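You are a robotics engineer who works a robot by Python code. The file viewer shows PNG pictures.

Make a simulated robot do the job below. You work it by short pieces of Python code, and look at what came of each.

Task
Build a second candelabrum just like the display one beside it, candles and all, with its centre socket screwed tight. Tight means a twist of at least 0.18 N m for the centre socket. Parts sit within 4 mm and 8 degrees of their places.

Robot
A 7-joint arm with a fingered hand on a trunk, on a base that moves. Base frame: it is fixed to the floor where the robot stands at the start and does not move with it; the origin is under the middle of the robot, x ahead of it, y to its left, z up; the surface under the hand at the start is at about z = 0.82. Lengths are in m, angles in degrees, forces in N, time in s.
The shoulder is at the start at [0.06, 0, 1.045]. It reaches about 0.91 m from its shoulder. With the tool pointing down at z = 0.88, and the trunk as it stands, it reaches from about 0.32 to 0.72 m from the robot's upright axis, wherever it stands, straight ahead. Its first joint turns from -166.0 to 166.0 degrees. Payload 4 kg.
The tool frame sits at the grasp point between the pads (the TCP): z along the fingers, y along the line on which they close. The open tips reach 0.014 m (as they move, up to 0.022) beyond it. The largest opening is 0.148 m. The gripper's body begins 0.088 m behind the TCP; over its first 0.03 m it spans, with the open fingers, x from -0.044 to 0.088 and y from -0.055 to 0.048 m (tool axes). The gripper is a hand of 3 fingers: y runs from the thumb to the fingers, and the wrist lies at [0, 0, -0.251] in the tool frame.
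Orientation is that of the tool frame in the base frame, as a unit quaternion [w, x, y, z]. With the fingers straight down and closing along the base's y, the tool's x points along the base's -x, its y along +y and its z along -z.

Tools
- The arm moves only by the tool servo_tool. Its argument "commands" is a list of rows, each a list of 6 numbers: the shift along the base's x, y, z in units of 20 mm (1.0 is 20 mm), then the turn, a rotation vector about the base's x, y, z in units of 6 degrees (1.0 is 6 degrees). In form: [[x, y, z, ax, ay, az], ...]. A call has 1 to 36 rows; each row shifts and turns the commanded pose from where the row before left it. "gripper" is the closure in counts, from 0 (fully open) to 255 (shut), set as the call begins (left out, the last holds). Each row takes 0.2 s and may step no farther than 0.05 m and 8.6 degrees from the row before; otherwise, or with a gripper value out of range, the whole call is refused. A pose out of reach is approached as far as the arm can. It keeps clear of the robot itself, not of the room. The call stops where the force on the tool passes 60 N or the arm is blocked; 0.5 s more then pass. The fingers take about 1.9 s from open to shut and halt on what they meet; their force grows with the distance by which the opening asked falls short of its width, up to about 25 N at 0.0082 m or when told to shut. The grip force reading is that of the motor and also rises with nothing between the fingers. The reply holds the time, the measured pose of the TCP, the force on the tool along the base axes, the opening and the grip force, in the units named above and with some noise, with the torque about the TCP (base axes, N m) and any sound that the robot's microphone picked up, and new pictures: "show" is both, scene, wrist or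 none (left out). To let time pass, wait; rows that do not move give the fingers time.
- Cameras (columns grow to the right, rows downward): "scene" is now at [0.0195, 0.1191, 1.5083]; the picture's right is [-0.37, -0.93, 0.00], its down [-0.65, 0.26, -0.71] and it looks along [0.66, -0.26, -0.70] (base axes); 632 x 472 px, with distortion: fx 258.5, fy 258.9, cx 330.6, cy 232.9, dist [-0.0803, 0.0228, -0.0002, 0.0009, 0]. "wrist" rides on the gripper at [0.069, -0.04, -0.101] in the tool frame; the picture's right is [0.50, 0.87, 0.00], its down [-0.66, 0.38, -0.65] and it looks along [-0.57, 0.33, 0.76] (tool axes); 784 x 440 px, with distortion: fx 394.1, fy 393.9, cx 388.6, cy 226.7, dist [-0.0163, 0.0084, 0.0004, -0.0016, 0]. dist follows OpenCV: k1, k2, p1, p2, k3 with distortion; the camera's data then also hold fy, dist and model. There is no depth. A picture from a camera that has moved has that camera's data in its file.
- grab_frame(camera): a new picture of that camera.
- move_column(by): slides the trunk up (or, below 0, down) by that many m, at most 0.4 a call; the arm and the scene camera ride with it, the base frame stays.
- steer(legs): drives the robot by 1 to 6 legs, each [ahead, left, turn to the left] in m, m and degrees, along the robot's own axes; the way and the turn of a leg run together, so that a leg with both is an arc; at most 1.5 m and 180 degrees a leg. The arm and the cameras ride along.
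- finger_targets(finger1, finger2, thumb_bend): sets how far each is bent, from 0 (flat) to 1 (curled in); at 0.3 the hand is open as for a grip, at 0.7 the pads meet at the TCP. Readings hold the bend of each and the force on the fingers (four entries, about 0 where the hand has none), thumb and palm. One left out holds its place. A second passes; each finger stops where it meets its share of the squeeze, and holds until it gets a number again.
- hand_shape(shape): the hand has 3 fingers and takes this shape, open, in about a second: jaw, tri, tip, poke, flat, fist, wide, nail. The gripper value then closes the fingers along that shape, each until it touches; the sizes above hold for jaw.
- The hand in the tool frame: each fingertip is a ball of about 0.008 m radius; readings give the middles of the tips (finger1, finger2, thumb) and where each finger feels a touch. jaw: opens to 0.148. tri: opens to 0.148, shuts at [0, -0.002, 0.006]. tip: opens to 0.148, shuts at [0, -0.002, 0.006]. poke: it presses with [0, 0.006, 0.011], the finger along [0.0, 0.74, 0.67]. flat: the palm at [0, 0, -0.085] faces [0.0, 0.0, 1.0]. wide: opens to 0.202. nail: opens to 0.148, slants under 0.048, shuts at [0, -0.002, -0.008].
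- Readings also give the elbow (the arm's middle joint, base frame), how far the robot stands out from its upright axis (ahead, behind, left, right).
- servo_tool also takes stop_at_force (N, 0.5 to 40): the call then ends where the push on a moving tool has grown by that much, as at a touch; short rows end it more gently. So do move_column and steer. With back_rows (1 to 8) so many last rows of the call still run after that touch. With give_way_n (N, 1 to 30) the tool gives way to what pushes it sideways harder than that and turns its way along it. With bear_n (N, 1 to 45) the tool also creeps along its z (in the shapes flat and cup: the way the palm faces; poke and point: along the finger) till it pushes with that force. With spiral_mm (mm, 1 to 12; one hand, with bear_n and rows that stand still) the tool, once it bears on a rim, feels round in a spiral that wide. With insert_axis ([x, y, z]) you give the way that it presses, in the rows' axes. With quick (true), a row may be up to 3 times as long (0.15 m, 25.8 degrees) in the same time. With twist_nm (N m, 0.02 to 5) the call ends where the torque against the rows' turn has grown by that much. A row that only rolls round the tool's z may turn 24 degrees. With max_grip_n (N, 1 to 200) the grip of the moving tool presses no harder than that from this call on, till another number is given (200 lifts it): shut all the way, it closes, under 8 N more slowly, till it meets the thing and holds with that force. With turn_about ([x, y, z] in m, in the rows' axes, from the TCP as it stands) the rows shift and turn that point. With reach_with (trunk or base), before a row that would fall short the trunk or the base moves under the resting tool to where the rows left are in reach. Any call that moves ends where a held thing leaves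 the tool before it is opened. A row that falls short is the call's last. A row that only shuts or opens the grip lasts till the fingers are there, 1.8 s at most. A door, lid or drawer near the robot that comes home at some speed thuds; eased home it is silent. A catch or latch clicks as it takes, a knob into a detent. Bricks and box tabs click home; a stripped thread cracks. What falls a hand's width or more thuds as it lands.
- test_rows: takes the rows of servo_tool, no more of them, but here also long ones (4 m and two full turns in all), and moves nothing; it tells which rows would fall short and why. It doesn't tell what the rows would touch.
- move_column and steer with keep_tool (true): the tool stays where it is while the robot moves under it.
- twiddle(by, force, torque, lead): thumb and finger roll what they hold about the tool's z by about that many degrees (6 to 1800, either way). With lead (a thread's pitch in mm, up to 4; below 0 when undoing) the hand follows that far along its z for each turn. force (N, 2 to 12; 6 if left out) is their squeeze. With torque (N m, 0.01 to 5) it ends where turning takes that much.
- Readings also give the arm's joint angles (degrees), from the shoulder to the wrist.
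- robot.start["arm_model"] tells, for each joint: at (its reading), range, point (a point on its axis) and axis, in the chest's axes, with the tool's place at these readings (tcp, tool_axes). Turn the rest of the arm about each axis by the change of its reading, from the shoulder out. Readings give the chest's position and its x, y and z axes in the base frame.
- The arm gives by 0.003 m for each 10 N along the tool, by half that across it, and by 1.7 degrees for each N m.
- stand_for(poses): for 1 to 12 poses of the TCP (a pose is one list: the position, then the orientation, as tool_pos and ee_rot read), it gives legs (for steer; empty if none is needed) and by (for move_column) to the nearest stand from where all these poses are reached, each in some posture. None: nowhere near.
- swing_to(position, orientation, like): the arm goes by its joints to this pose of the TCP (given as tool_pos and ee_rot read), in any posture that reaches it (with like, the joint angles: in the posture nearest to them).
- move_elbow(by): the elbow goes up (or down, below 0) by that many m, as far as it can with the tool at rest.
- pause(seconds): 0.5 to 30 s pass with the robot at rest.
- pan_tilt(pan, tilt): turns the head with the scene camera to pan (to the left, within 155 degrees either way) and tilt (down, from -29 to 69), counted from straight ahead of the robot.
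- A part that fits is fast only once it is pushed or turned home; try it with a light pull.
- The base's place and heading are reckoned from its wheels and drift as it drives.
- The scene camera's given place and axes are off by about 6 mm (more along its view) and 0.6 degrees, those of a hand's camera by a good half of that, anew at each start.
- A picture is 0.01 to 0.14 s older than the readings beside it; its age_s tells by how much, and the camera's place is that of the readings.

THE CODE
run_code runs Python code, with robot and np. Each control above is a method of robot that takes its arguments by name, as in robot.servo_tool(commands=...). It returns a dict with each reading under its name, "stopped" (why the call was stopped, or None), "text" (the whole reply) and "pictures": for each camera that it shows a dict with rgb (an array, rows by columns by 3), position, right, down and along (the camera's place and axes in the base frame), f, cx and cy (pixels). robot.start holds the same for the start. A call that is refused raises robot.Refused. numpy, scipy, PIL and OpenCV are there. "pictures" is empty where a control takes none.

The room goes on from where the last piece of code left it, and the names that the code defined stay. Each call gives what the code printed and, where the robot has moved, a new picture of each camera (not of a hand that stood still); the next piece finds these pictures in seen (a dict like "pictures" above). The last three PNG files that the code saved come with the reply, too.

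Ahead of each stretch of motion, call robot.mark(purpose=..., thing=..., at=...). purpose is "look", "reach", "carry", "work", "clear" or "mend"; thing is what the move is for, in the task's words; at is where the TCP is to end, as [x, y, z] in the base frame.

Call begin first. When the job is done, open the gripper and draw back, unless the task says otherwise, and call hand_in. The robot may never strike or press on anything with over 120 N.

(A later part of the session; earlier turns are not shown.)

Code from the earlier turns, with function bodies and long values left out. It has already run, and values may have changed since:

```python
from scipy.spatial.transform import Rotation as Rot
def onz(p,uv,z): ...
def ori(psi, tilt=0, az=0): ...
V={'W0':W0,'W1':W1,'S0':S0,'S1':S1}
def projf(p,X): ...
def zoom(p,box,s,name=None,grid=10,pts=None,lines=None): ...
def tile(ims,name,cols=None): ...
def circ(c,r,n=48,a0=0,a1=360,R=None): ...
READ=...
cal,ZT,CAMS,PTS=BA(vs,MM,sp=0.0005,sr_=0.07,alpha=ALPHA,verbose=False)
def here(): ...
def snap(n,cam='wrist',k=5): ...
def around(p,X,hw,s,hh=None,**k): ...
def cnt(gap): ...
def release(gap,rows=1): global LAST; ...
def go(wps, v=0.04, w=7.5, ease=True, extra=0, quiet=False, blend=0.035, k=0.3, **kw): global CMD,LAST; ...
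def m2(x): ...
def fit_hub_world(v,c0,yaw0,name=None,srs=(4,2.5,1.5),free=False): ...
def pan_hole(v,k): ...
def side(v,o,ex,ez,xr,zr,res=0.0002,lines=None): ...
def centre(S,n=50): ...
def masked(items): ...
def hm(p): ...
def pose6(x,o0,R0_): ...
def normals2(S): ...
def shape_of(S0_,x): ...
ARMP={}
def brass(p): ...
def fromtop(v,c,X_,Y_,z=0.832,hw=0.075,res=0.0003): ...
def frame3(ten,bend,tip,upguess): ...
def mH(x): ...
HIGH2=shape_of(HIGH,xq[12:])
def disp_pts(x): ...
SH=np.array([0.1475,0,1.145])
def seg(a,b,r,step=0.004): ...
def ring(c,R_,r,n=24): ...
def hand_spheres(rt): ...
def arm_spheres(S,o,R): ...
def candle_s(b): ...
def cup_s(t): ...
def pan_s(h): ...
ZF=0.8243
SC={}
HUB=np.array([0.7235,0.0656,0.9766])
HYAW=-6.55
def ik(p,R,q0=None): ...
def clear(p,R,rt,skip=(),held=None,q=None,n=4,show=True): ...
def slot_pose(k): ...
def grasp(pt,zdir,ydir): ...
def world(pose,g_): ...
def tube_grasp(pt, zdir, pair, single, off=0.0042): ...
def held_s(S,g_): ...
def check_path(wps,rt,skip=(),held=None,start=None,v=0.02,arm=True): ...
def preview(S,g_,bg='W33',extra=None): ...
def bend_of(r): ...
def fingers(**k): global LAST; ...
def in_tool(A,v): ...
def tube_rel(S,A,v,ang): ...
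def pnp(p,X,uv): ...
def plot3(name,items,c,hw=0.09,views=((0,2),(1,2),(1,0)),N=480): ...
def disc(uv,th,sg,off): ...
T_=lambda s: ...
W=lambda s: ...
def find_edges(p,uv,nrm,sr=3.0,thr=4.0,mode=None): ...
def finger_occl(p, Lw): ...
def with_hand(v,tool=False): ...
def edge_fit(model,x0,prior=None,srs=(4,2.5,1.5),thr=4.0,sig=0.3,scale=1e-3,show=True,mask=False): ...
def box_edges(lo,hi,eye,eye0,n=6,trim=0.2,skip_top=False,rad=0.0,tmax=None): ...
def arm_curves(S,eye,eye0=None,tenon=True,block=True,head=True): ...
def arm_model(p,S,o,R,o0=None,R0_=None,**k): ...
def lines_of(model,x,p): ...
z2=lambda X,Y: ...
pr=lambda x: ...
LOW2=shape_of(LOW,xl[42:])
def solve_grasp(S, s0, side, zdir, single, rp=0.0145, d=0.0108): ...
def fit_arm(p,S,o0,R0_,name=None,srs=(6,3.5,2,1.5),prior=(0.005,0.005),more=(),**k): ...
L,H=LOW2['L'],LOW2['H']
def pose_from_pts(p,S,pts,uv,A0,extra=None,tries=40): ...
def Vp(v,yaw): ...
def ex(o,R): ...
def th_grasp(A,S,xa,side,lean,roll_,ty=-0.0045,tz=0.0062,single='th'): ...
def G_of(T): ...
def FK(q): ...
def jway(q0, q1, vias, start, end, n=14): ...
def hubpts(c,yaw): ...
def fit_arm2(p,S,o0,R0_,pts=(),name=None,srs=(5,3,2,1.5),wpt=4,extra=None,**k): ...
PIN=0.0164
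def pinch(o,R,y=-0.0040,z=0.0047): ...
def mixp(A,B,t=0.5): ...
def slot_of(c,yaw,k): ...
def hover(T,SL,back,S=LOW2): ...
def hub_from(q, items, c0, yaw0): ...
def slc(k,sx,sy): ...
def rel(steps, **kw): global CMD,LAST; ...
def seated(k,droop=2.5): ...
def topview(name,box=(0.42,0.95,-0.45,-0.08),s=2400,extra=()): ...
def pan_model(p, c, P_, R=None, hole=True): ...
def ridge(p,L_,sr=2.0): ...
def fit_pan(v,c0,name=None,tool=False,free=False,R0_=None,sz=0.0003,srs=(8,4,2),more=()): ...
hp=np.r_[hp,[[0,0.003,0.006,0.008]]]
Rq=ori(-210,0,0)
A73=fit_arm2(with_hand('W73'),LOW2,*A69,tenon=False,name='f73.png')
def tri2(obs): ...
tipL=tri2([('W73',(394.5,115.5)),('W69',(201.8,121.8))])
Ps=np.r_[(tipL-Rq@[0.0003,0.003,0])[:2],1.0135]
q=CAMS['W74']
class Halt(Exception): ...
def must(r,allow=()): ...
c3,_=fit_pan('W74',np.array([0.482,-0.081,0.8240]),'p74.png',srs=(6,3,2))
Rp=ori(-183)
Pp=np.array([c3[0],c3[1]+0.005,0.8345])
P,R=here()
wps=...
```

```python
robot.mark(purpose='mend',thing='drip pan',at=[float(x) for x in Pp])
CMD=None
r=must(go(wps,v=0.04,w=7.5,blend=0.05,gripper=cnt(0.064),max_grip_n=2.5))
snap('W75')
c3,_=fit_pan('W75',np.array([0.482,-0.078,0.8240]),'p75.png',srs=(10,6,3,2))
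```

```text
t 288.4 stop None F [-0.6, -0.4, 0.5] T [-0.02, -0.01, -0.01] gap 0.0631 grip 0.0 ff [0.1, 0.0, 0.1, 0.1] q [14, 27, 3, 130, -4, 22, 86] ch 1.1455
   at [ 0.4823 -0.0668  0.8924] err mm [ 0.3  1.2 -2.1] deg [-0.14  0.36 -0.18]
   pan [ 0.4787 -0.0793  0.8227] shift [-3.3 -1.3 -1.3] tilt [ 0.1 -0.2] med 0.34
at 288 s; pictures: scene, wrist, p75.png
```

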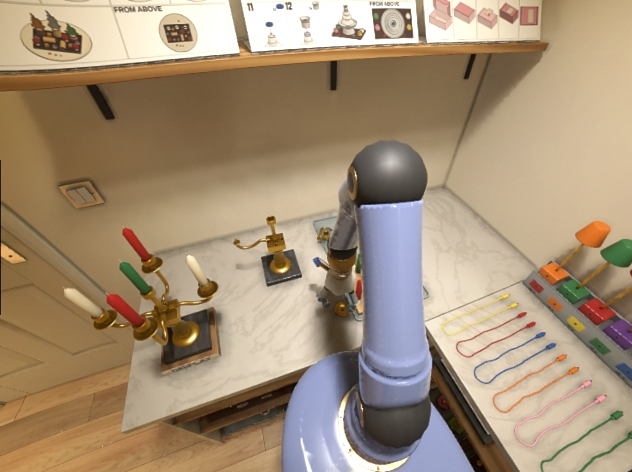

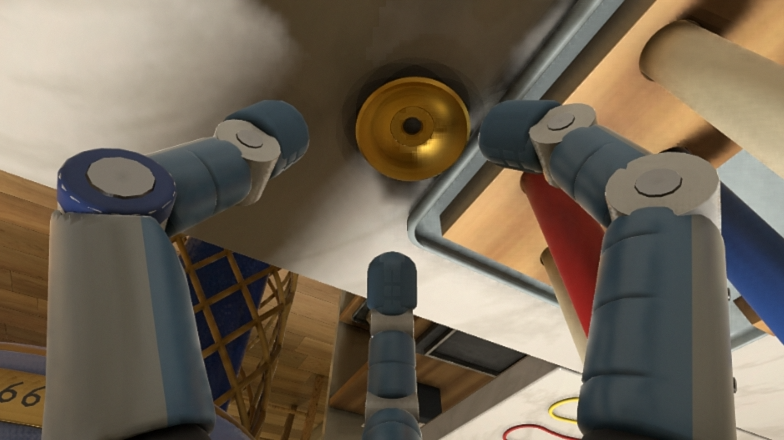

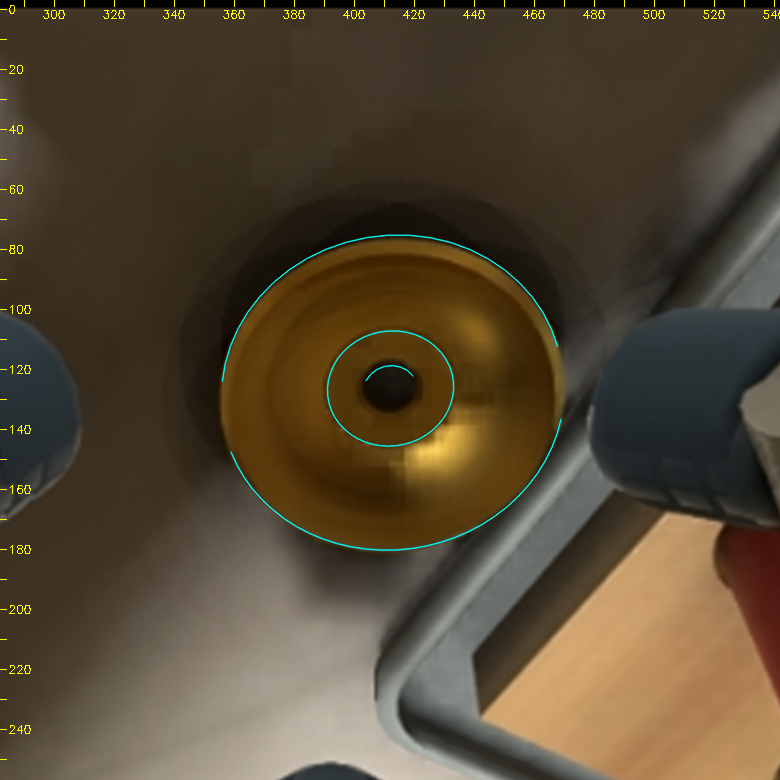

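```python
q=CAMS['W75']
for uv in [(409,213),(430,188),(455,161),(520,88),(560,42)]: print(onz(q,uv,0.8325))
rr=SC['rim'];m_=(abs(rr[:,0]-0.48)<0.012)&(rr[:,1]>-0.2);print(rr[m_])
for e_ in (0.005,0.007,0.009):
  for psi in (-183,-186,-180):
    Pp=np.array([0.4797,-0.079+e_,0.8345]);print(e_,psi,end='');res=clear(Pp,ori(psi),0.040,show=False);print([(a,b,round(d*1e3,1)) for d,a,b in res if b!='floor'][:8])
```

```text
[ 0.4381 -0.0998  0.8325]
[ 0.4574 -0.1014  0.8325]
[ 0.4768 -0.1038  0.8325]
[ 0.5197 -0.1085  0.8325]
[ 0.5416 -0.1105  0.8325]
[[ 0.4905 -0.1089  0.832   0.0025]
 [ 0.4875 -0.1088  0.832   0.0025]
 [ 0.4845 -0.1086  0.832   0.0025]
 [ 0.4815 -0.1085  0.832   0.0025]
 [ 0.4785 -0.1083  0.832   0.0025]
 [ 0.4755 -0.1082  0.832   0.0025]
 [ 0.4725 -0.108   0.832   0.0025]
 [ 0.4695 -0.1079  0.832   0.0025]]
0.005 -183[('f1', 'rim', np.float64(-0.8)), ('f2', 'rim', np.float64(-0.6)), ('f1tip', 'pan3', np.float64(0.1)), ('f1tip', 'rim', np.float64(3.2)), ('f2tip', 'rim', np.float64(3.4)), ('f1', 'pan3', np.float64(3.9)), ('f2tip', 'pan3', np.float64(5.1)), ('f2', 'pan3', np.float64(8.7))]
0.005 -186[('f1', 'rim', np.float64(-2.7)), ('f1tip', 'pan3', np.float64(-0.2)), ('f2', 'rim', np.float64(1.3)), ('f1tip', 'rim', np.float64(1.4)), ('f1', 'pan3', np.float64(3.6)), ('f2tip', 'rim', np.float64(5.2)), ('f2tip', 'pan3', np.float64(5.4)), ('f2', 'pan3', np.float64(8.9))]
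0.005 -180[('f2', 'rim', np.float64(-2.4)), ('f1tip', 'pan3', np.float64(0.5)), ('f1', 'rim', np.float64(1.1)), ('f2tip', 'rim', np.float64(1.7)), ('f1', 'pan3', np.float64(4.3)), ('f2tip', 'pan3', np.float64(4.8)), ('f1tip', 'rim', np.float64(5.0)), ('f2', 'pan3', np.float64(8.2))]
0.007 -183[('f1tip', 'pan3', np.float64(-0.6)), ('f1', 'rim', np.float64(1.0)), ('f2', 'rim', np.float64(1.2)), ('f1', 'pan3', np.float64(3.2)), ('f2tip', 'pan3', np.float64(4.5)), ('f1tip', 'rim', np.float64(5.1)), ('f2tip', 'rim', np.float64(5.3)), ('f2', 'pan3', np.float64(8.0))]
0.007 -186[('f1tip', 'pan3', np.float64(-1.1)), ('f1', 'rim', np.float64(-0.9)), ('f1', 'pan3', np.float64(2.7)), ('f2', 'rim', np.float64(3.2)), ('f1tip', 'rim', np.float64(3.4)), ('f2tip', 'pan3', np.float64(5.1)), ('f2tip', 'rim', np.float64(7.1)), ('f2', 'pan3', np.float64(8.5))]
0.007 -180[('f2', 'rim', np.float64(-0.7)), ('f1tip', 'pan3', np.float64(-0.3)), ('f1', 'rim', np.float64(3.0)), ('f1', 'pan3', np.float64(3.5)), ('f2tip', 'rim', np.float64(3.6)), ('f2tip', 'pan3', np.float64(4.1)), ('f1tip', 'rim', np.float64(6.9)), ('f2', 'pan3', np.float64(7.7))]
0.009 -183[('f1tip', 'pan3', np.float64(-1.4)), ('f1', 'pan3', np.float64(2.4)), ('f1', 'rim', np.float64(2.8)), ('f2', 'rim', np.float64(3.1)), ('f2tip', 'pan3', np.float64(4.2)), ('f1tip', 'rim', np.float64(7.1)), ('f2tip', 'rim', np.float64(7.3)), ('f2', 'pan3', np.float64(7.6))]
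0.009 -186[('f1tip', 'pan3', np.float64(-1.7)), ('f1', 'rim', np.float64(0.9)), ('f1', 'pan3', np.float64(2.1)), ('f2tip', 'pan3', np.float64(4.8)), ('f2', 'rim', np.float64(5.1)), ('f1tip', 'rim', np.float64(5.3)), ('f2', 'pan3', np.float64(8.3)), ('f2tip', 'rim', np.float64(9.1))]
0.009 -180[('f1tip', 'pan3', np.float64(-0.8)), ('f2', 'rim', np.float64(1.1)), ('f1', 'pan3', np.float64(2.9)), ('f2tip', 'pan3', np.float64(3.5)), ('f1', 'rim', np.float64(4.9)), ('f2tip', 'rim', np.float64(5.6)), ('f2', 'pan3', np.float64(7.0)), ('f1tip', 'rim', np.float64(8.9))]
at 288 s; pictures: none, as the robot has not moved
```

```python
Pp=np.array([0.4797,-0.0725,0.8330])
r=go([(Pp+[0,0,0.03],Rp),(Pp,Rp)],v=0.02,stop_at_force=1.5,blend=0.01);print(r.get('touch'))
snap('W76')
```

```text
t 291.6 stop stopped in row 5: the force on the tool changed by as much as was asked; the commanded pose now lies on the row's line, as far along as the tool got F [0.4, 0.7, 2.7] T [0.02, 0.0, 0.03] gap 0.0631 grip 0.1 ff [0.9, 0.4, 0.6, 0.1] q [13, 37, 1, 129, -5, 12, 85] ch 1.1454
   >> touch: [[0.0351, 0.018, 0.0153], [-0.0359, 0.0175, 0.015], [-0.0006, -0.0432, 0.015]]
   >> stopped in row 5: the force on the tool changed by as much as was asked; the commanded pose now lies on the row's line, as far along as the tool got
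   at [ 0.4801 -0.0734  0.8349] err mm [ 0.4 -0.9  1.9] deg [-0.36 -0.04  0.15]
[[0.0351, 0.018, 0.0153], [-0.0359, 0.0175, 0.015], [-0.0006, -0.0432, 0.015]]
at 292 s; pictures: scene, wrist
```

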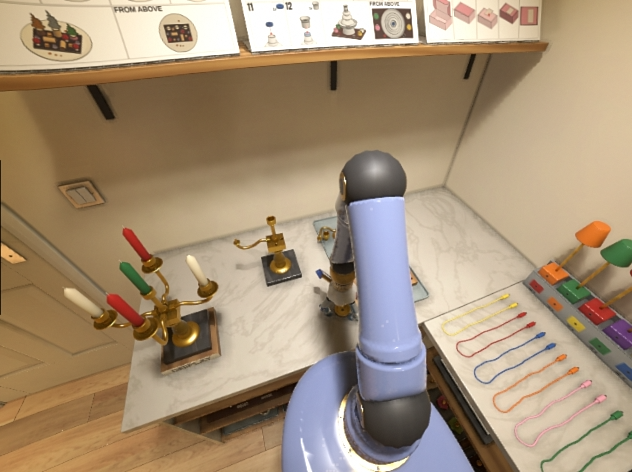

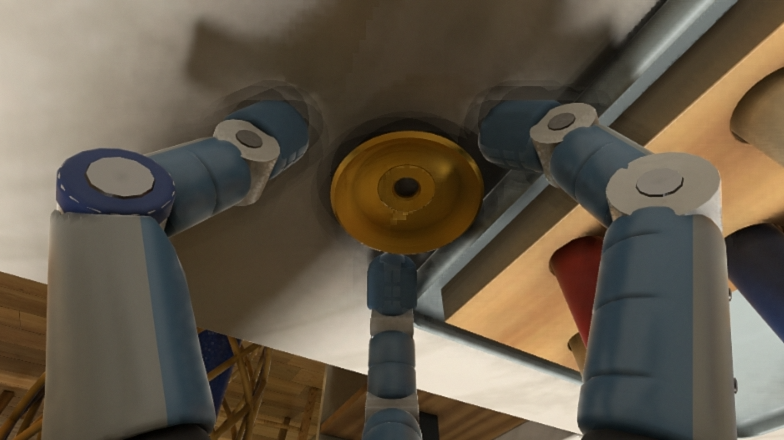

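```python
r=rel([([0,0,0.0007],1),([0,0,0],4)],gripper=255,max_grip_n=3)
print(r['fingertips'],r.get('touch'))
```

```text
t 293.0 stop None F [-0.1, 0.3, 1.5] T [-0.02, -0.04, 0.0] gap 0.0464 grip 2.3 ff [3.3, 2.9, 2.6, 0.0] q [13, 37, 1, 129, -5, 13, 85] ch 1.1455
   >> mean force: [0.32, 0.38, 1.97]
   >> touch: [[0.0243, 0.015, 0.0092], [-0.0243, 0.0139, 0.0083], [0.0007, -0.0244, 0.0067]]
   at [ 0.4801 -0.0734  0.8351] moved mm [ 0.  -0.   0.3] asked [0.  0.  0.7]
[[0.028, 0.0162, 0.0055], [-0.0293, 0.0158, 0.0066], [0.0005, -0.0298, 0.0057]] [[0.0243, 0.015, 0.0092], [-0.0243, 0.0139, 0.0083], [0.0007, -0.0244, 0.0067]]
at 293 s; pictures: scene, wrist
```

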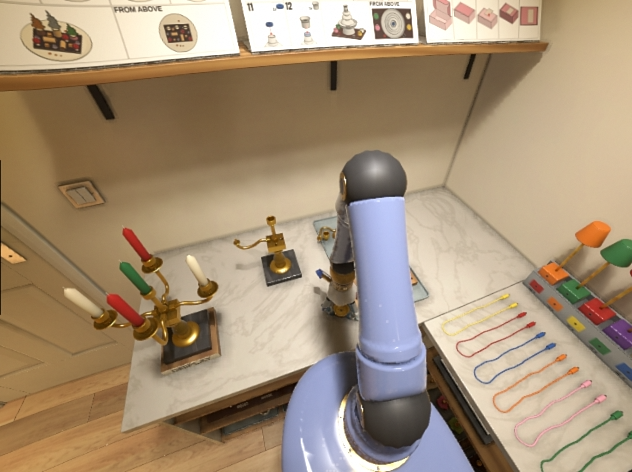

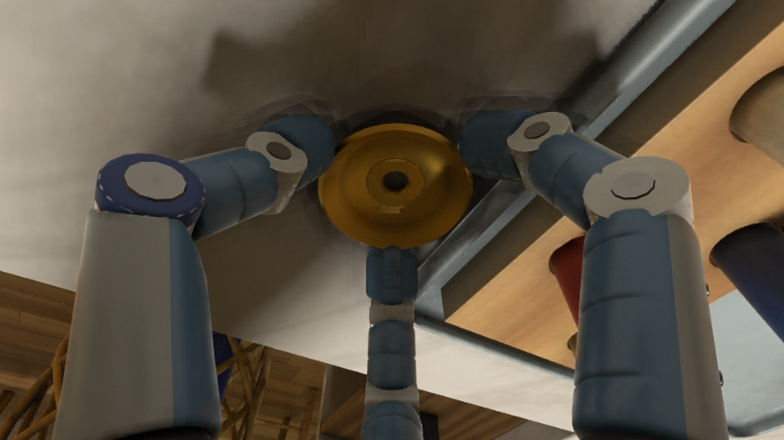

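```python
robot.mark(purpose='carry',thing='drip pan',at=[0.7365,0.1873,1.017])
r=must(go([(CMD[0]+[0.002,0.004,0.025],Rp)],v=0.012));print(r['fingertips'],r.get('touch'))
snap('W77')
Tp=fit_pan('W77',np.array([0,0.002,0.0117]),'p77.png',tool=True,free=True,R0_=np.diag([1.,-1,-1]),sz=0.001,srs=(5,3,2))
```

```text
t 294.3 stop None F [0.7, -0.8, -0.6] T [0.0, 0.03, 0.01] gap 0.0464 grip 3.7 ff [2.6, 2.6, 2.3, 0.0] q [13, 32, 2, 130, -4, 16, 85] ch 1.1455
   >> touch: [[0.0227, 0.0152, 0.0061], [-0.0225, 0.0143, 0.0061], [-0.0006, -0.0241, 0.005]]
   at [ 0.4808 -0.0701  0.8608] err mm [-1.  -1.4  0.3] deg [-0.29  0.04  0.16]
[[0.028, 0.0162, 0.0055], [-0.0287, 0.0167, 0.0066], [0.0005, -0.0298, 0.0057]] [[0.0227, 0.0152, 0.0061], [-0.0225, 0.0143, 0.0061], [-0.0006, -0.0241, 0.005]]
   pan [-0.0011  0.0019  0.0124] shift [-1.1 -0.1  0.7] tilt [ 1.5 -1.2] med 0.15
at 294 s; pictures: scene, wrist, p77.png
```

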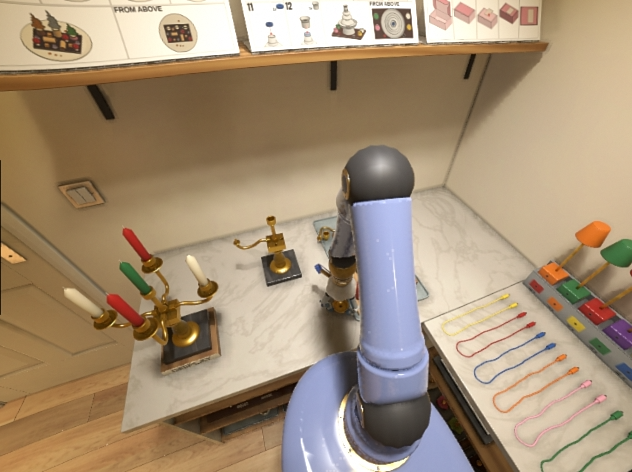

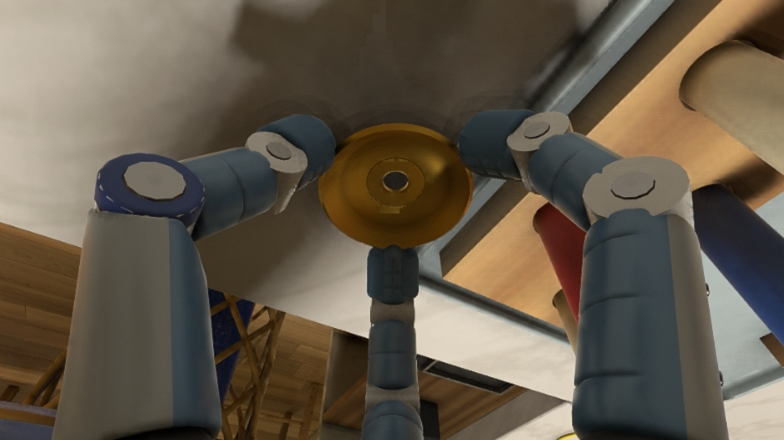

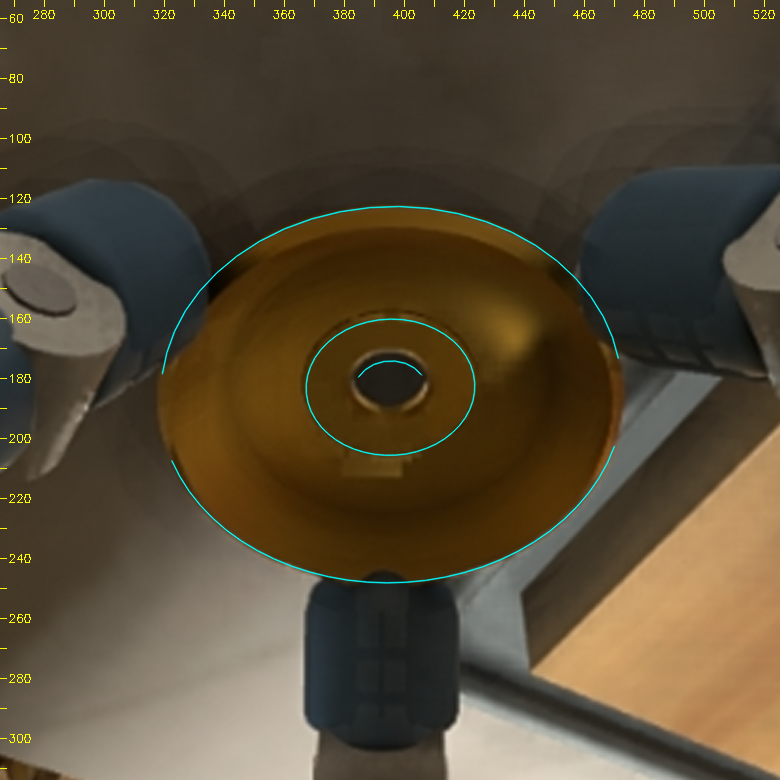

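```python
del SC['pan3']
Rq=ori(-183);cp=np.array([-0.0002,0.0016,0]);Ps=np.r_[(tipL-Rq@cp)[:2],1.0145]
wps=[(np.array([0.51,-0.02,0.95]),Rq),(np.array([0.655,0.155,1.055]),Rq),(Ps+[0,0,0.038],Rq),(Ps+[0,0,0.028],Rq)]
check_path(wps,0.032,held=hp)
r=must(go(wps,v=0.03,blend=0.05));print(r['fingertips'],r.get('touch'))
snap('W78');q=CAMS['W78']
Tp=fit_pan('W78',Tp[0],None,tool=True,free=True,R0_=Tp[1],sz=0.001,srs=(3,2))
hc_,hy_=fit_hub_world('W78',HUB,HYAW)
print('pan centre over pin mm',((V['W78']['tcp']+V['W78']['R']@cp-tipL)*1e3).round(1))
```

```text
path rows 23 max reach 0.636 held/low4 6.6@22 f2tip/low4 22.2@22 f1tip/low4 24.6@22 thtip/low4 26.0@22 f2/low4 27.7@22 f1/socket 28.0@15 q6 max 80 q7 84..110
t 298.0 stop None F [1.2, -0.4, 0.4] T [0.03, 0.01, -0.04] gap 0.0479 grip 3.5 ff [2.5, 2.7, 1.7, 0.0] q [-15, 53, 5, 46, -4, 79, 112] ch 1.1464
   >> touch: [[0.0228, 0.0155, 0.0055], [-0.0234, 0.0145, 0.0062], [0.001, -0.0241, 0.0043]]
   at [0.7345 0.1876 1.0427] err mm [-2.3 -1.3  0.2] deg [0.07 0.14 0.13]
[[0.0281, 0.0177, 0.0053], [-0.0296, 0.0178, 0.0062], [0.0005, -0.0298, 0.0057]] [[0.0228, 0.0155, 0.0055], [-0.0234, 0.0145, 0.0062], [0.001, -0.0241, 0.0043]]
   pan [-0.0013  0.0023  0.0124] shift [-0.2  0.4 -0. ] tilt [-0.  -1.3] med 0.17
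W78 hub [0.7218 0.0619 0.9741] yaw -5.81 tilt [-0.1   0.04]
pan centre over pin mm [-2.2 -1.3 23.1]
at 298 s; pictures: scene, wrist
```

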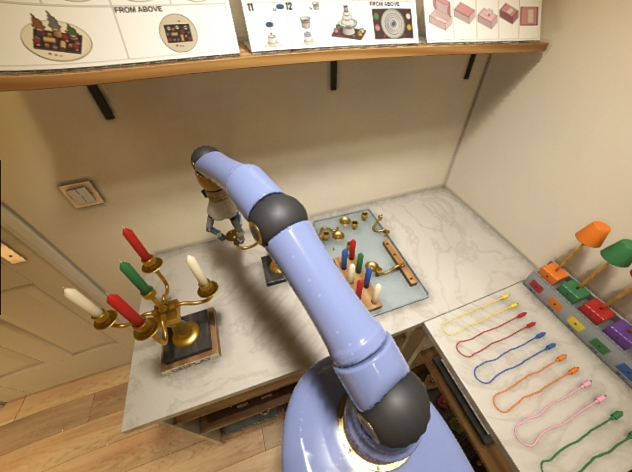

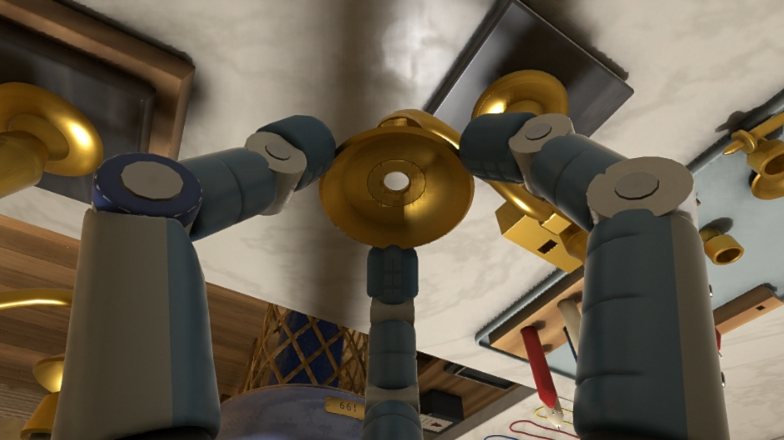

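```python
AL=(A73[0]+(tipL-(A73[0]+A73[1]@[L,0,H+PIN])),A73[1])
m_=lambda x:arm_model(q,LOW2,*AL,tenon=False)
zoom(q,(350,90,580,260),5,'z78.png',lines=lines_of(m_,0,q)+[projf(q,circ(AL[0]+AL[1]@[L,0,H],0.0107))])
print(READ['W78'],V['W78']['tcp'])
```

```text
([0.7347, 0.1871, 1.0423], [-0.001, 1.0, -0.024, 0.0]) [0.7345 0.1876 1.0427]
at 298 s; pictures: z78.png
```

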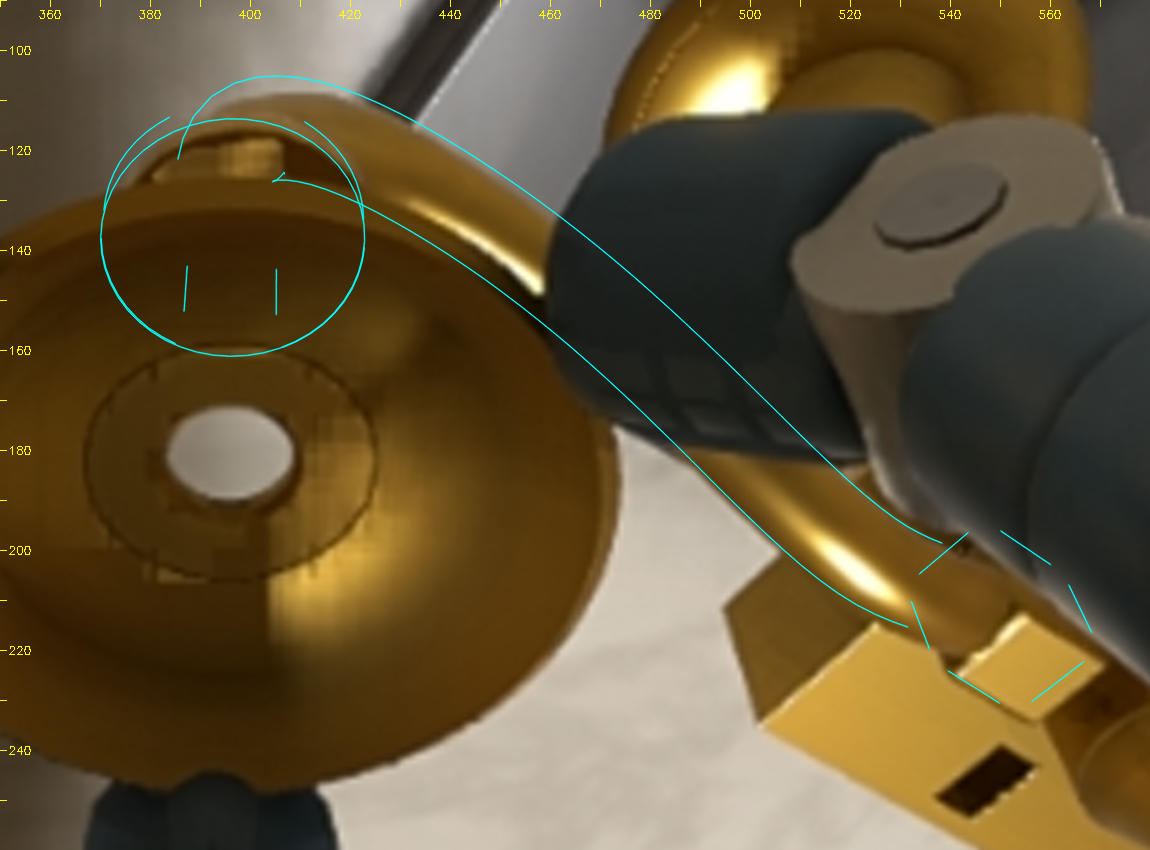

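```python
r=rel([([0.0013,0.0002,-0.006],2),([0,0,-0.022],7)],stop_at_force=1.5);print(r['fingertips'],r.get('touch'))
snap('W79')
```

```text
t 300.3 stop None F [-2.2, -0.1, -0.6] T [0.0, 0.01, -0.04] gap 0.0442 grip 3.3 ff [0.5, 1.5, 0.8, 0.0] q [-15, 55, 5, 49, -4, 75, 112] ch 1.1464
   >> touch: [[0.02, 0.0129, 0.0005], [-0.0192, 0.0138, 0.0034], [-0.0018, -0.0231, 0.001]]
   at [0.7381 0.1894 1.0153] moved mm [  3.6   1.8 -27.4] asked [  1.3   0.2 -28. ]
[[0.0247, 0.0152, 0.0051], [-0.0266, 0.0159, 0.0045], [0.0002, -0.0288, 0.0047]] [[0.02, 0.0129, 0.0005], [-0.0192, 0.0138, 0.0034], [-0.0018, -0.0231, 0.001]]
at 300 s; pictures: scene, wrist
```

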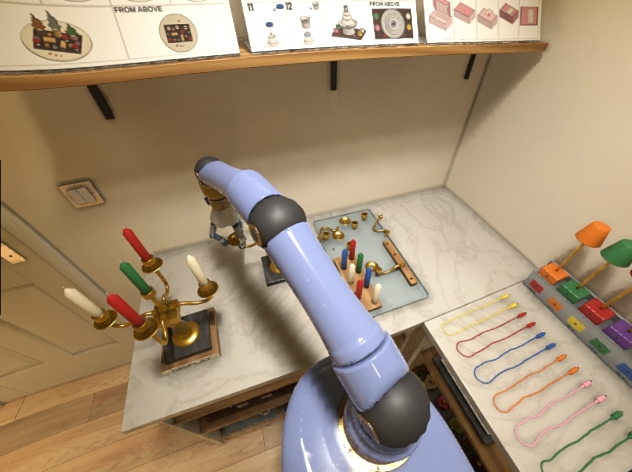

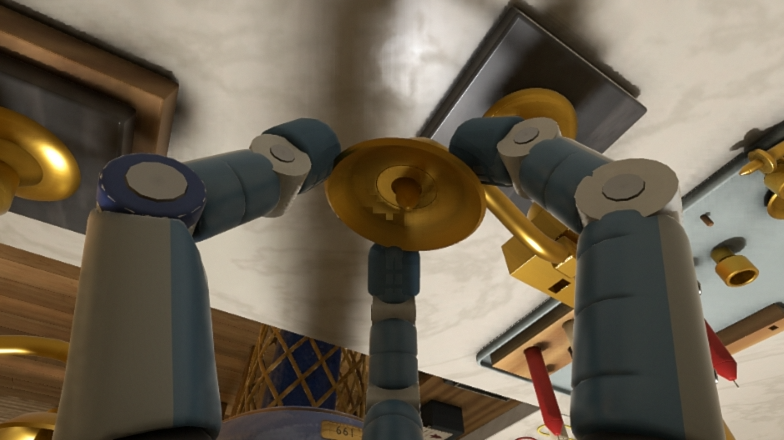

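```python
plateL=AL[0]+AL[1]@[L,0,H];SC['panL']=pan_s(plateL+[0,0,0.003])
cup3=np.array([0.7985,-0.1481]);azc=np.degrees(np.arctan2(cup3[1],cup3[0]-SH[0]))
for psi in range(-260,-100,15):
    R=ori(psi,3.5,azc);P=np.r_[cup3,0.8515]-0.006*R[:,2];print(psi,end='');clear(P,R,0.027,skip=('cup3',),n=4)
tile([around(CAMS[v],np.array([[0.7985,-0.1481,0.845]]),70,4) for v in ('W31','W70','W79')],'c3.png')
```

```text
-260   reach 0.653  f2/highL 2.8 f2tip/highL 3.5 thtip/highL 5.3 f2tip/rim 7.2
-245   reach 0.653  thtip/highL 1.6 th/highL 6.2 f2tip/rim 8.9 f2tip/highL 9.1
-230   reach 0.653  thtip/highL -0.9 th/highL 4.3 thtip/rim 9.8 f1tip/pan2 11.0
-215   reach 0.653  thtip/highL -2.7 th/highL 2.7 thtip/rim 8.7 f1tip/pan2 12.7
-200   reach 0.653  thtip/highL -4.4 th/highL -2.0 thtip/rim 8.3 th/rim 14.1
-185   reach 0.653  thtip/highL -7.8 th/highL -6.8 thtip/rim 8.0 th/rim 13.9
-170   reach 0.653  thtip/highL -6.9 th/highL -4.4 thtip/rim 7.5 th/rim 13.3
-155   reach 0.653  thtip/highL -1.9 th/highL -0.0 thtip/rim 7.0 f1tip/highL 10.1
-140   reach 0.653  thtip/highL 3.5 th/highL 4.2 f1tip/highL 5.3 thtip/rim 7.2
-125   reach 0.653  f1tip/highL 1.6 f1/highL 5.1 thtip/rim 8.9 thtip/highL 9.1
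-110   reach 0.653  f1tip/highL -0.9 f1/highL 3.4 f1tip/rim 9.8 f2tip/pan2 11.0
at 300 s; pictures: c3.png
```

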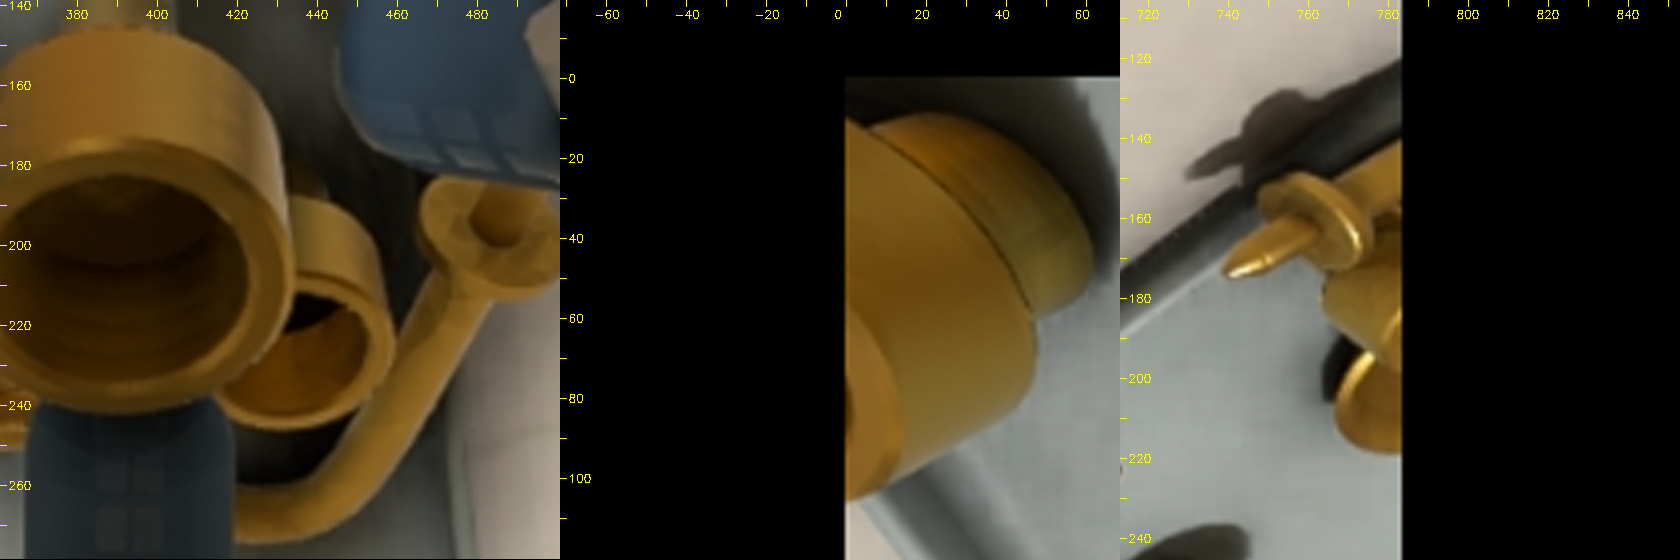

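```python
P,R=CMD
robot.mark(purpose='clear',thing='drip pan',at=[float(P[0]),float(P[1]),1.075])
release(0.062)
r=must(go([(P+[0,0,0.03],R),(P+[-0.002,-0.002,0.065],ori(-176))],v=0.03,blend=0.01))
snap('W80')
cL,RL=fit_pan('W80',plateL+[0,0,0.002],'p80.png',free=True,sz=0.001,srs=(8,4,2));print(plateL)
```

```text
released: gap 0.0625 F [-0.4, -0.4, -0.6]
t 303.0 stop None F [0.3, 0.1, 0.1] T [-0.02, 0.0, -0.02] gap 0.0615 grip 0.1 ff [0.1, 0.1, 0.0, 0.0] q [-15, 53, 6, 40, -4, 85, 105] ch 1.1464
   at [0.7355 0.1871 1.0788] err mm [ 0.1  0.4 -0.7] deg [ 0.3   0.03 -0.06]
   pan [0.7362 0.1867 1.0051] shift [-0.6 -0.3 -0.1] tilt [-0.2 -1.6] med 0.05
[0.7368 0.1869 1.0032]
at 303 s; pictures: scene, wrist, p80.png
```

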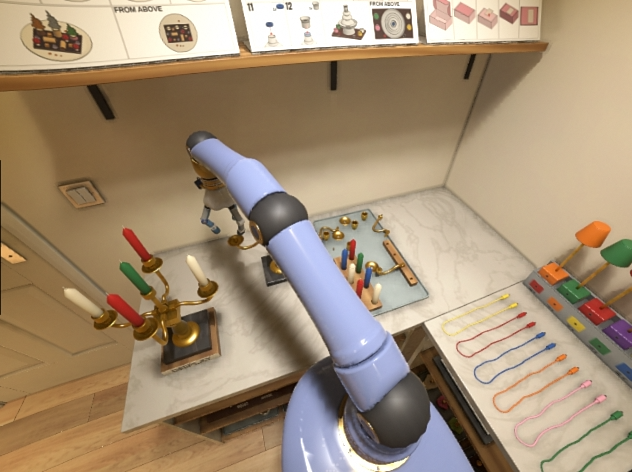

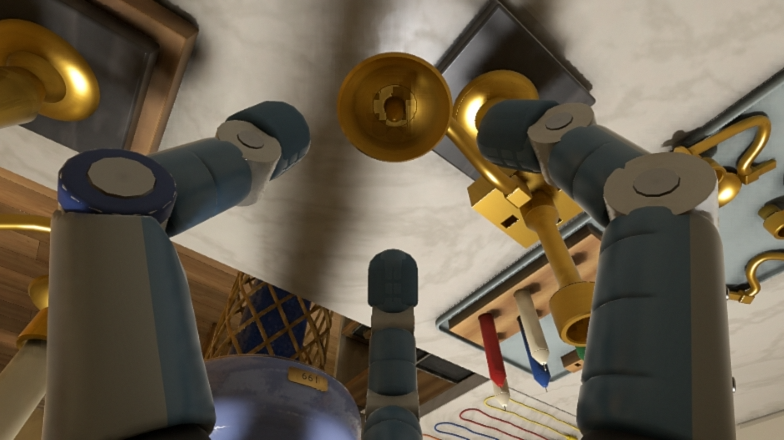

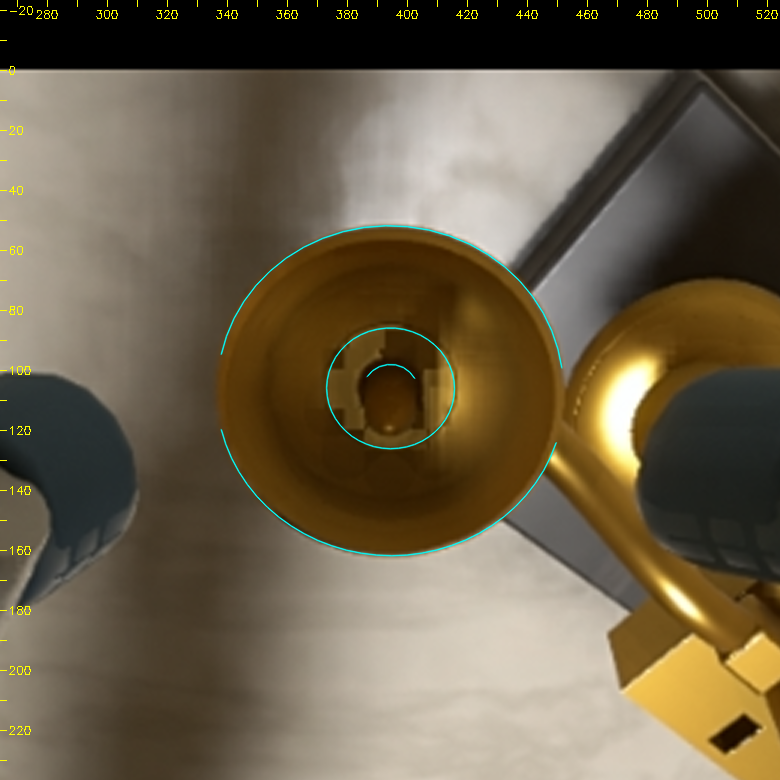

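```python
print(onz(CAMS['W80'],(394,119.5),1.0196))
Rc=ori(-137,3.5,azc);Pc=np.r_[cup3,0.8525]-0.006*Rc[:,2]
wps=[(np.array([0.732,0.14,1.122]),ori(-168,2,10)),(np.array([0.745,-0.03,1.115]),ori(-152,5,-5)),(np.array([0.785,-0.14,0.98]),ori(-137,4,azc)),(Pc-0.05*Rc[:,2],Rc)]
check_path(wps,0.034)
robot.mark(purpose='reach',thing='candle cup',at=[float(x) for x in Pc])
r=must(go(wps,v=0.04,blend=0.05,gripper=cnt(0.038),max_grip_n=8))
snap('W81')
```

```text
[0.7364 0.187  1.0196]
   path rows 24 max reach 0.649 thtip/socket 25.7@8 f2tip/socket 28.1@5 th/socket 31.0@8 f2/socket 32.5@5 thtip/cup3 38.8@23 f2tip/cup3 39.1@23 q6 max 85 q7 34..100
t 306.2 stop None F [-0.5, -0.3, -0.6] T [-0.05, -0.02, 0.01] gap 0.0375 grip 0.1 ff [0.1, 0.0, 0.0, 0.0] q [16, 71, 10, 36, -10, 69, 37] ch 1.1464
   at [ 0.7959 -0.1476  0.9098] err mm [ 0.8 -0.3  1.4] deg [ 0.08 -0.1   0.09]
at 306 s; pictures: scene, wrist
```

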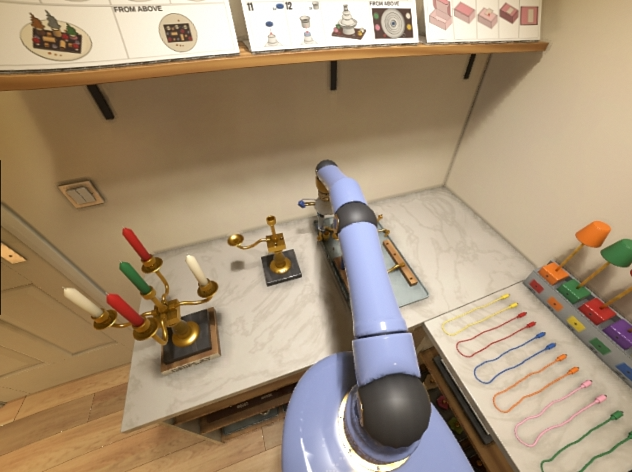

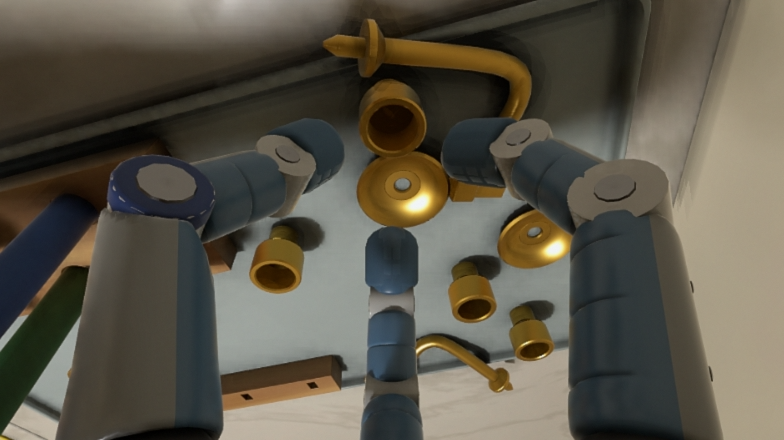

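```python
tile([around(CAMS[v],np.array([c]),55,5) for v,c in (('W81',[0.7098,-0.2151,0.845]),('W71',[0.7098,-0.2151,0.845]),('W81',[0.7985,-0.1481,0.845]))],'c3.png')
def cup_model(p,t,D,R=None,foot=True):
    # t: top centre; D=(outer r, inner r, body height, foot r, total height)
    R=np.eye(3) if R is None else R;e=R.T@(p['position']-t);a=np.degrees(np.arctan2(e[1],e[0]));ro,ri,hb,rf,ht=D;W=lambda l:t+np.array(l)@R.T
    out=[(p,W(circ([0,0,0],ro,16,a+105,a+255)),W(circ([0,0,0],ro*.8,16,a+105,a+255))),(p,W(circ([0,0,0],ri,24,a-170,a+170)))]
    for sg in (-1,1):
        b=np.radians(a)+sg*np.arccos(min(0.99,ro/np.hypot(e[0],e[1])));u=np.array([np.cos(b),np.sin(b),0]);ax=np.linspace(-0.002,-hb+0.002,6)[:,None]*[0,0,1];out.append((p,W(ax+ro*u),W(ax)))
    for a0,a1 in ((-80,-45),(45,80)): out.append((p,W(circ([0,0,-hb],ro,5,a+a0,a+a1)),W(circ([0,0,-hb],ro*.8,5,a+a0,a+a1))))
    if foot: out.append((p,W(circ([0,0,-ht],rf,10,a-60,a+60)),W(circ([0,0,-ht],rf*.7,10,a-60,a+60))))
    return out
D0=np.array([0.0138,0.0105,0.018,0.008,0.035])
ps=[with_hand(v) for v in ('W81','W71','W70')]
m=lambda x:[it for p in ps for it in cup_model(p,np.array([x[0],x[1],ZF+x[6]]),x[2:])]
x=edge_fit(m,np.r_[0.7098,-0.2151,D0],prior=lambda x:(x-np.r_[0.7098,-0.2151,D0])/0.003,srs=(6,3,2),thr=5,sig=0.4)
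CUPD=x[2:]
tile([around(p,np.array([[0.7098,-0.2151,0.845]]),55,5,lines=lines_of(m,x,p)) for p in ps],'c4.png')
```

```text
fit n 158 med px 0.32 x [ 0.71   -0.2142  0.0141  0.0112  0.0189  0.0091  0.0358] sd*1e3 [0.05 0.03 0.04 0.05 0.17 0.09 0.06]
at 306 s; pictures: c3.png, c4.png
```

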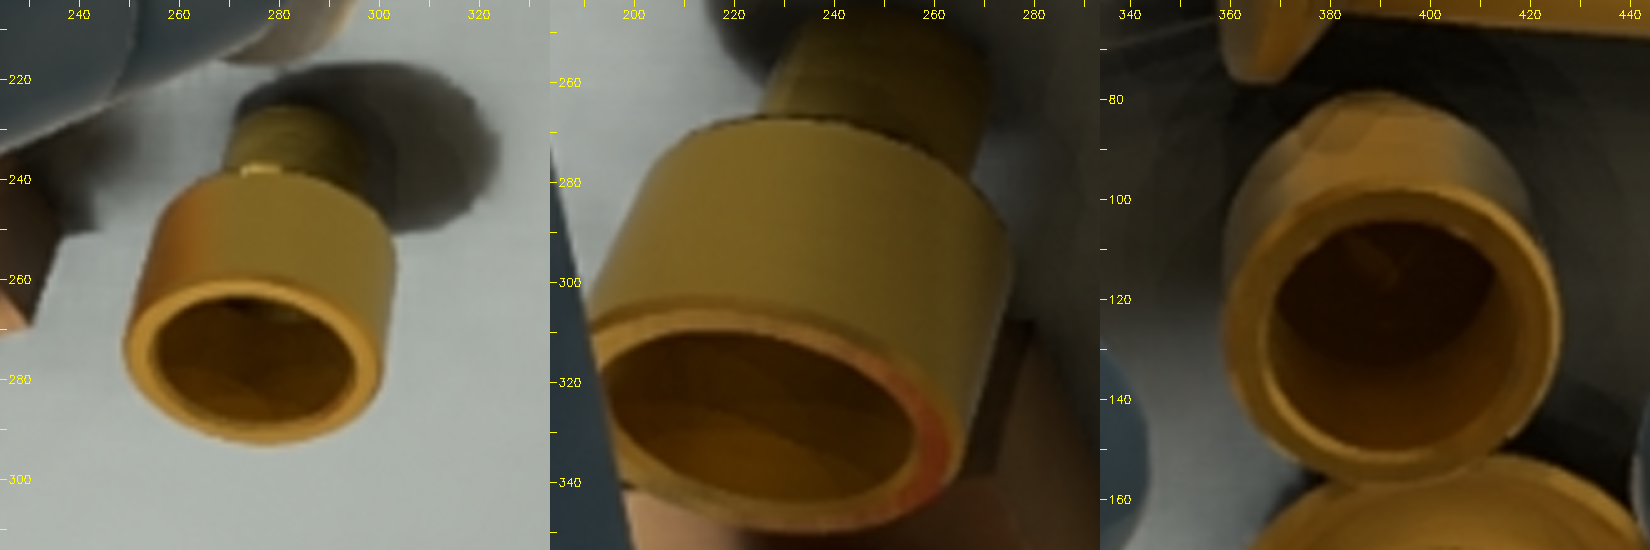

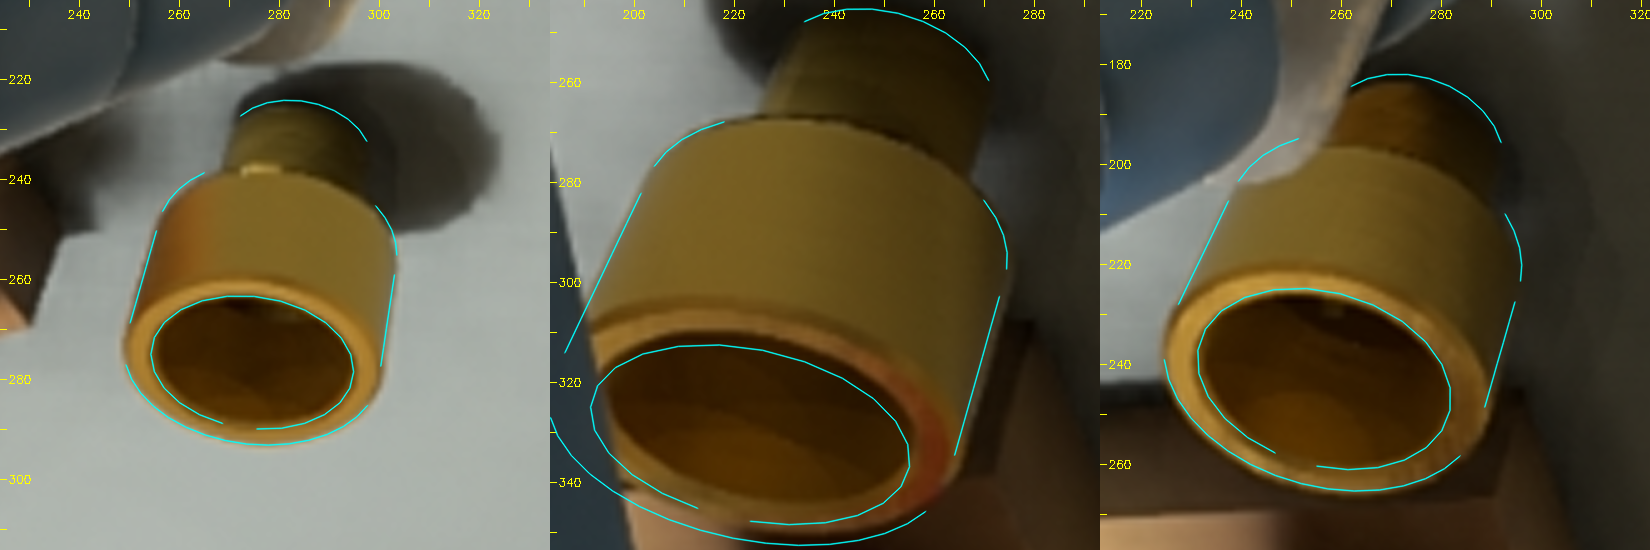

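```python
CUPD=np.array([0.0141,0.0109,0.0189,0.0089,0.0355])
def fit_cup(v,t0,name=None,tool=False,free=False,R0_=None,sz=0.0003,srs=(7,4,2),foot=True):
    p=with_hand(v,tool);R0_=np.eye(3) if R0_ is None else R0_;Rf=lambda x:Rot.from_rotvec(R0_@np.r_[x[3:]*20,0]).as_matrix()@R0_
    m=lambda x:cup_model(p,t0+x[:3],CUPD,Rf(x),foot)
    x=edge_fit(m,np.zeros(5),prior=lambda x:x/np.array([.01,.01,sz]+[0.01 if free else 1e-4]*2),srs=srs,show=False,thr=4,sig=0.4)
    t=t0+x[:3];print('   cup top',t,'shift',(x[:3]*1e3).round(1),'axis',Rf(x)[:,2].round(3),'med %.2f'%edge_fit.med)
    if name: around(p,(t-0.012*Rf(x)[:,2])[None],75,5,lines=lines_of(m,x,p),name=name)
    return t,Rf(x)
ZC=ZF+0.0355
t3,_=fit_cup('W81',np.r_[cup3,ZC],'c3.png',foot=False)
CUP={}
for n,c in (('cup1',(0.8488,-0.3515)),('cup2',(0.8139,-0.2863)),('cup4',(0.7098,-0.2151))): CUP[n]=fit_cup('W81',np.r_[c,ZC])[0]
PAN={}
for n,c in (('pan1',(0.865,-0.2644)),('pan2',(0.7925,-0.2004))): PAN[n]=fit_pan('W81',np.r_[c,0.8268])[0]
AhL=fit_arm2(with_hand('W81'),HIGH2,*ARMP['highL'],name='f81.png',srs=(8,5,3,2));print(AhL,ARMP['highL'])
```

```text
cup top [ 0.7992 -0.1477  0.8593] shift [ 0.7  0.4 -0.5] axis [ 0. -0.  1.] med 0.33
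   cup top [ 0.8495 -0.3533  0.8595] shift [ 0.7 -1.8 -0.3] axis [-0.001  0.001  1.   ] med 0.29
   cup top [ 0.8139 -0.2869  0.8592] shift [-0.  -0.6 -0.6] axis [0.    0.002 1.   ] med 0.29
   cup top [ 0.7099 -0.2143  0.8598] shift [ 0.1  0.8 -0. ] axis [0.001 0.001 1.   ] med 0.25
   pan [ 0.8653 -0.2657  0.8268] shift [ 0.3 -1.3 -0. ] tilt [0. 0.] med 0.07
   pan [ 0.7919 -0.2005  0.8263] shift [-0.6 -0.1 -0.5] tilt [0.1 0.1] med 0.32
  arm fit: shift mm [ 6.1  -6.23 -3.48] turn [-11.45  -3.43   3.7 ] med px 0.53 pts []
(array([ 0.8363, -0.2182,  0.8268]), array([[ 0.3885, -0.0829, -0.9177],
       [ 0.9119, -0.1083,  0.3959],
       [-0.1322, -0.9907,  0.0336]])) (array([ 0.8302, -0.212 ,  0.8303]), array([[ 0.4439, -0.1426, -0.8847],
       [ 0.8957,  0.0973,  0.4338],
       [ 0.0242, -0.985 ,  0.1709]]))
at 306 s; pictures: c3.png, f81.png
```

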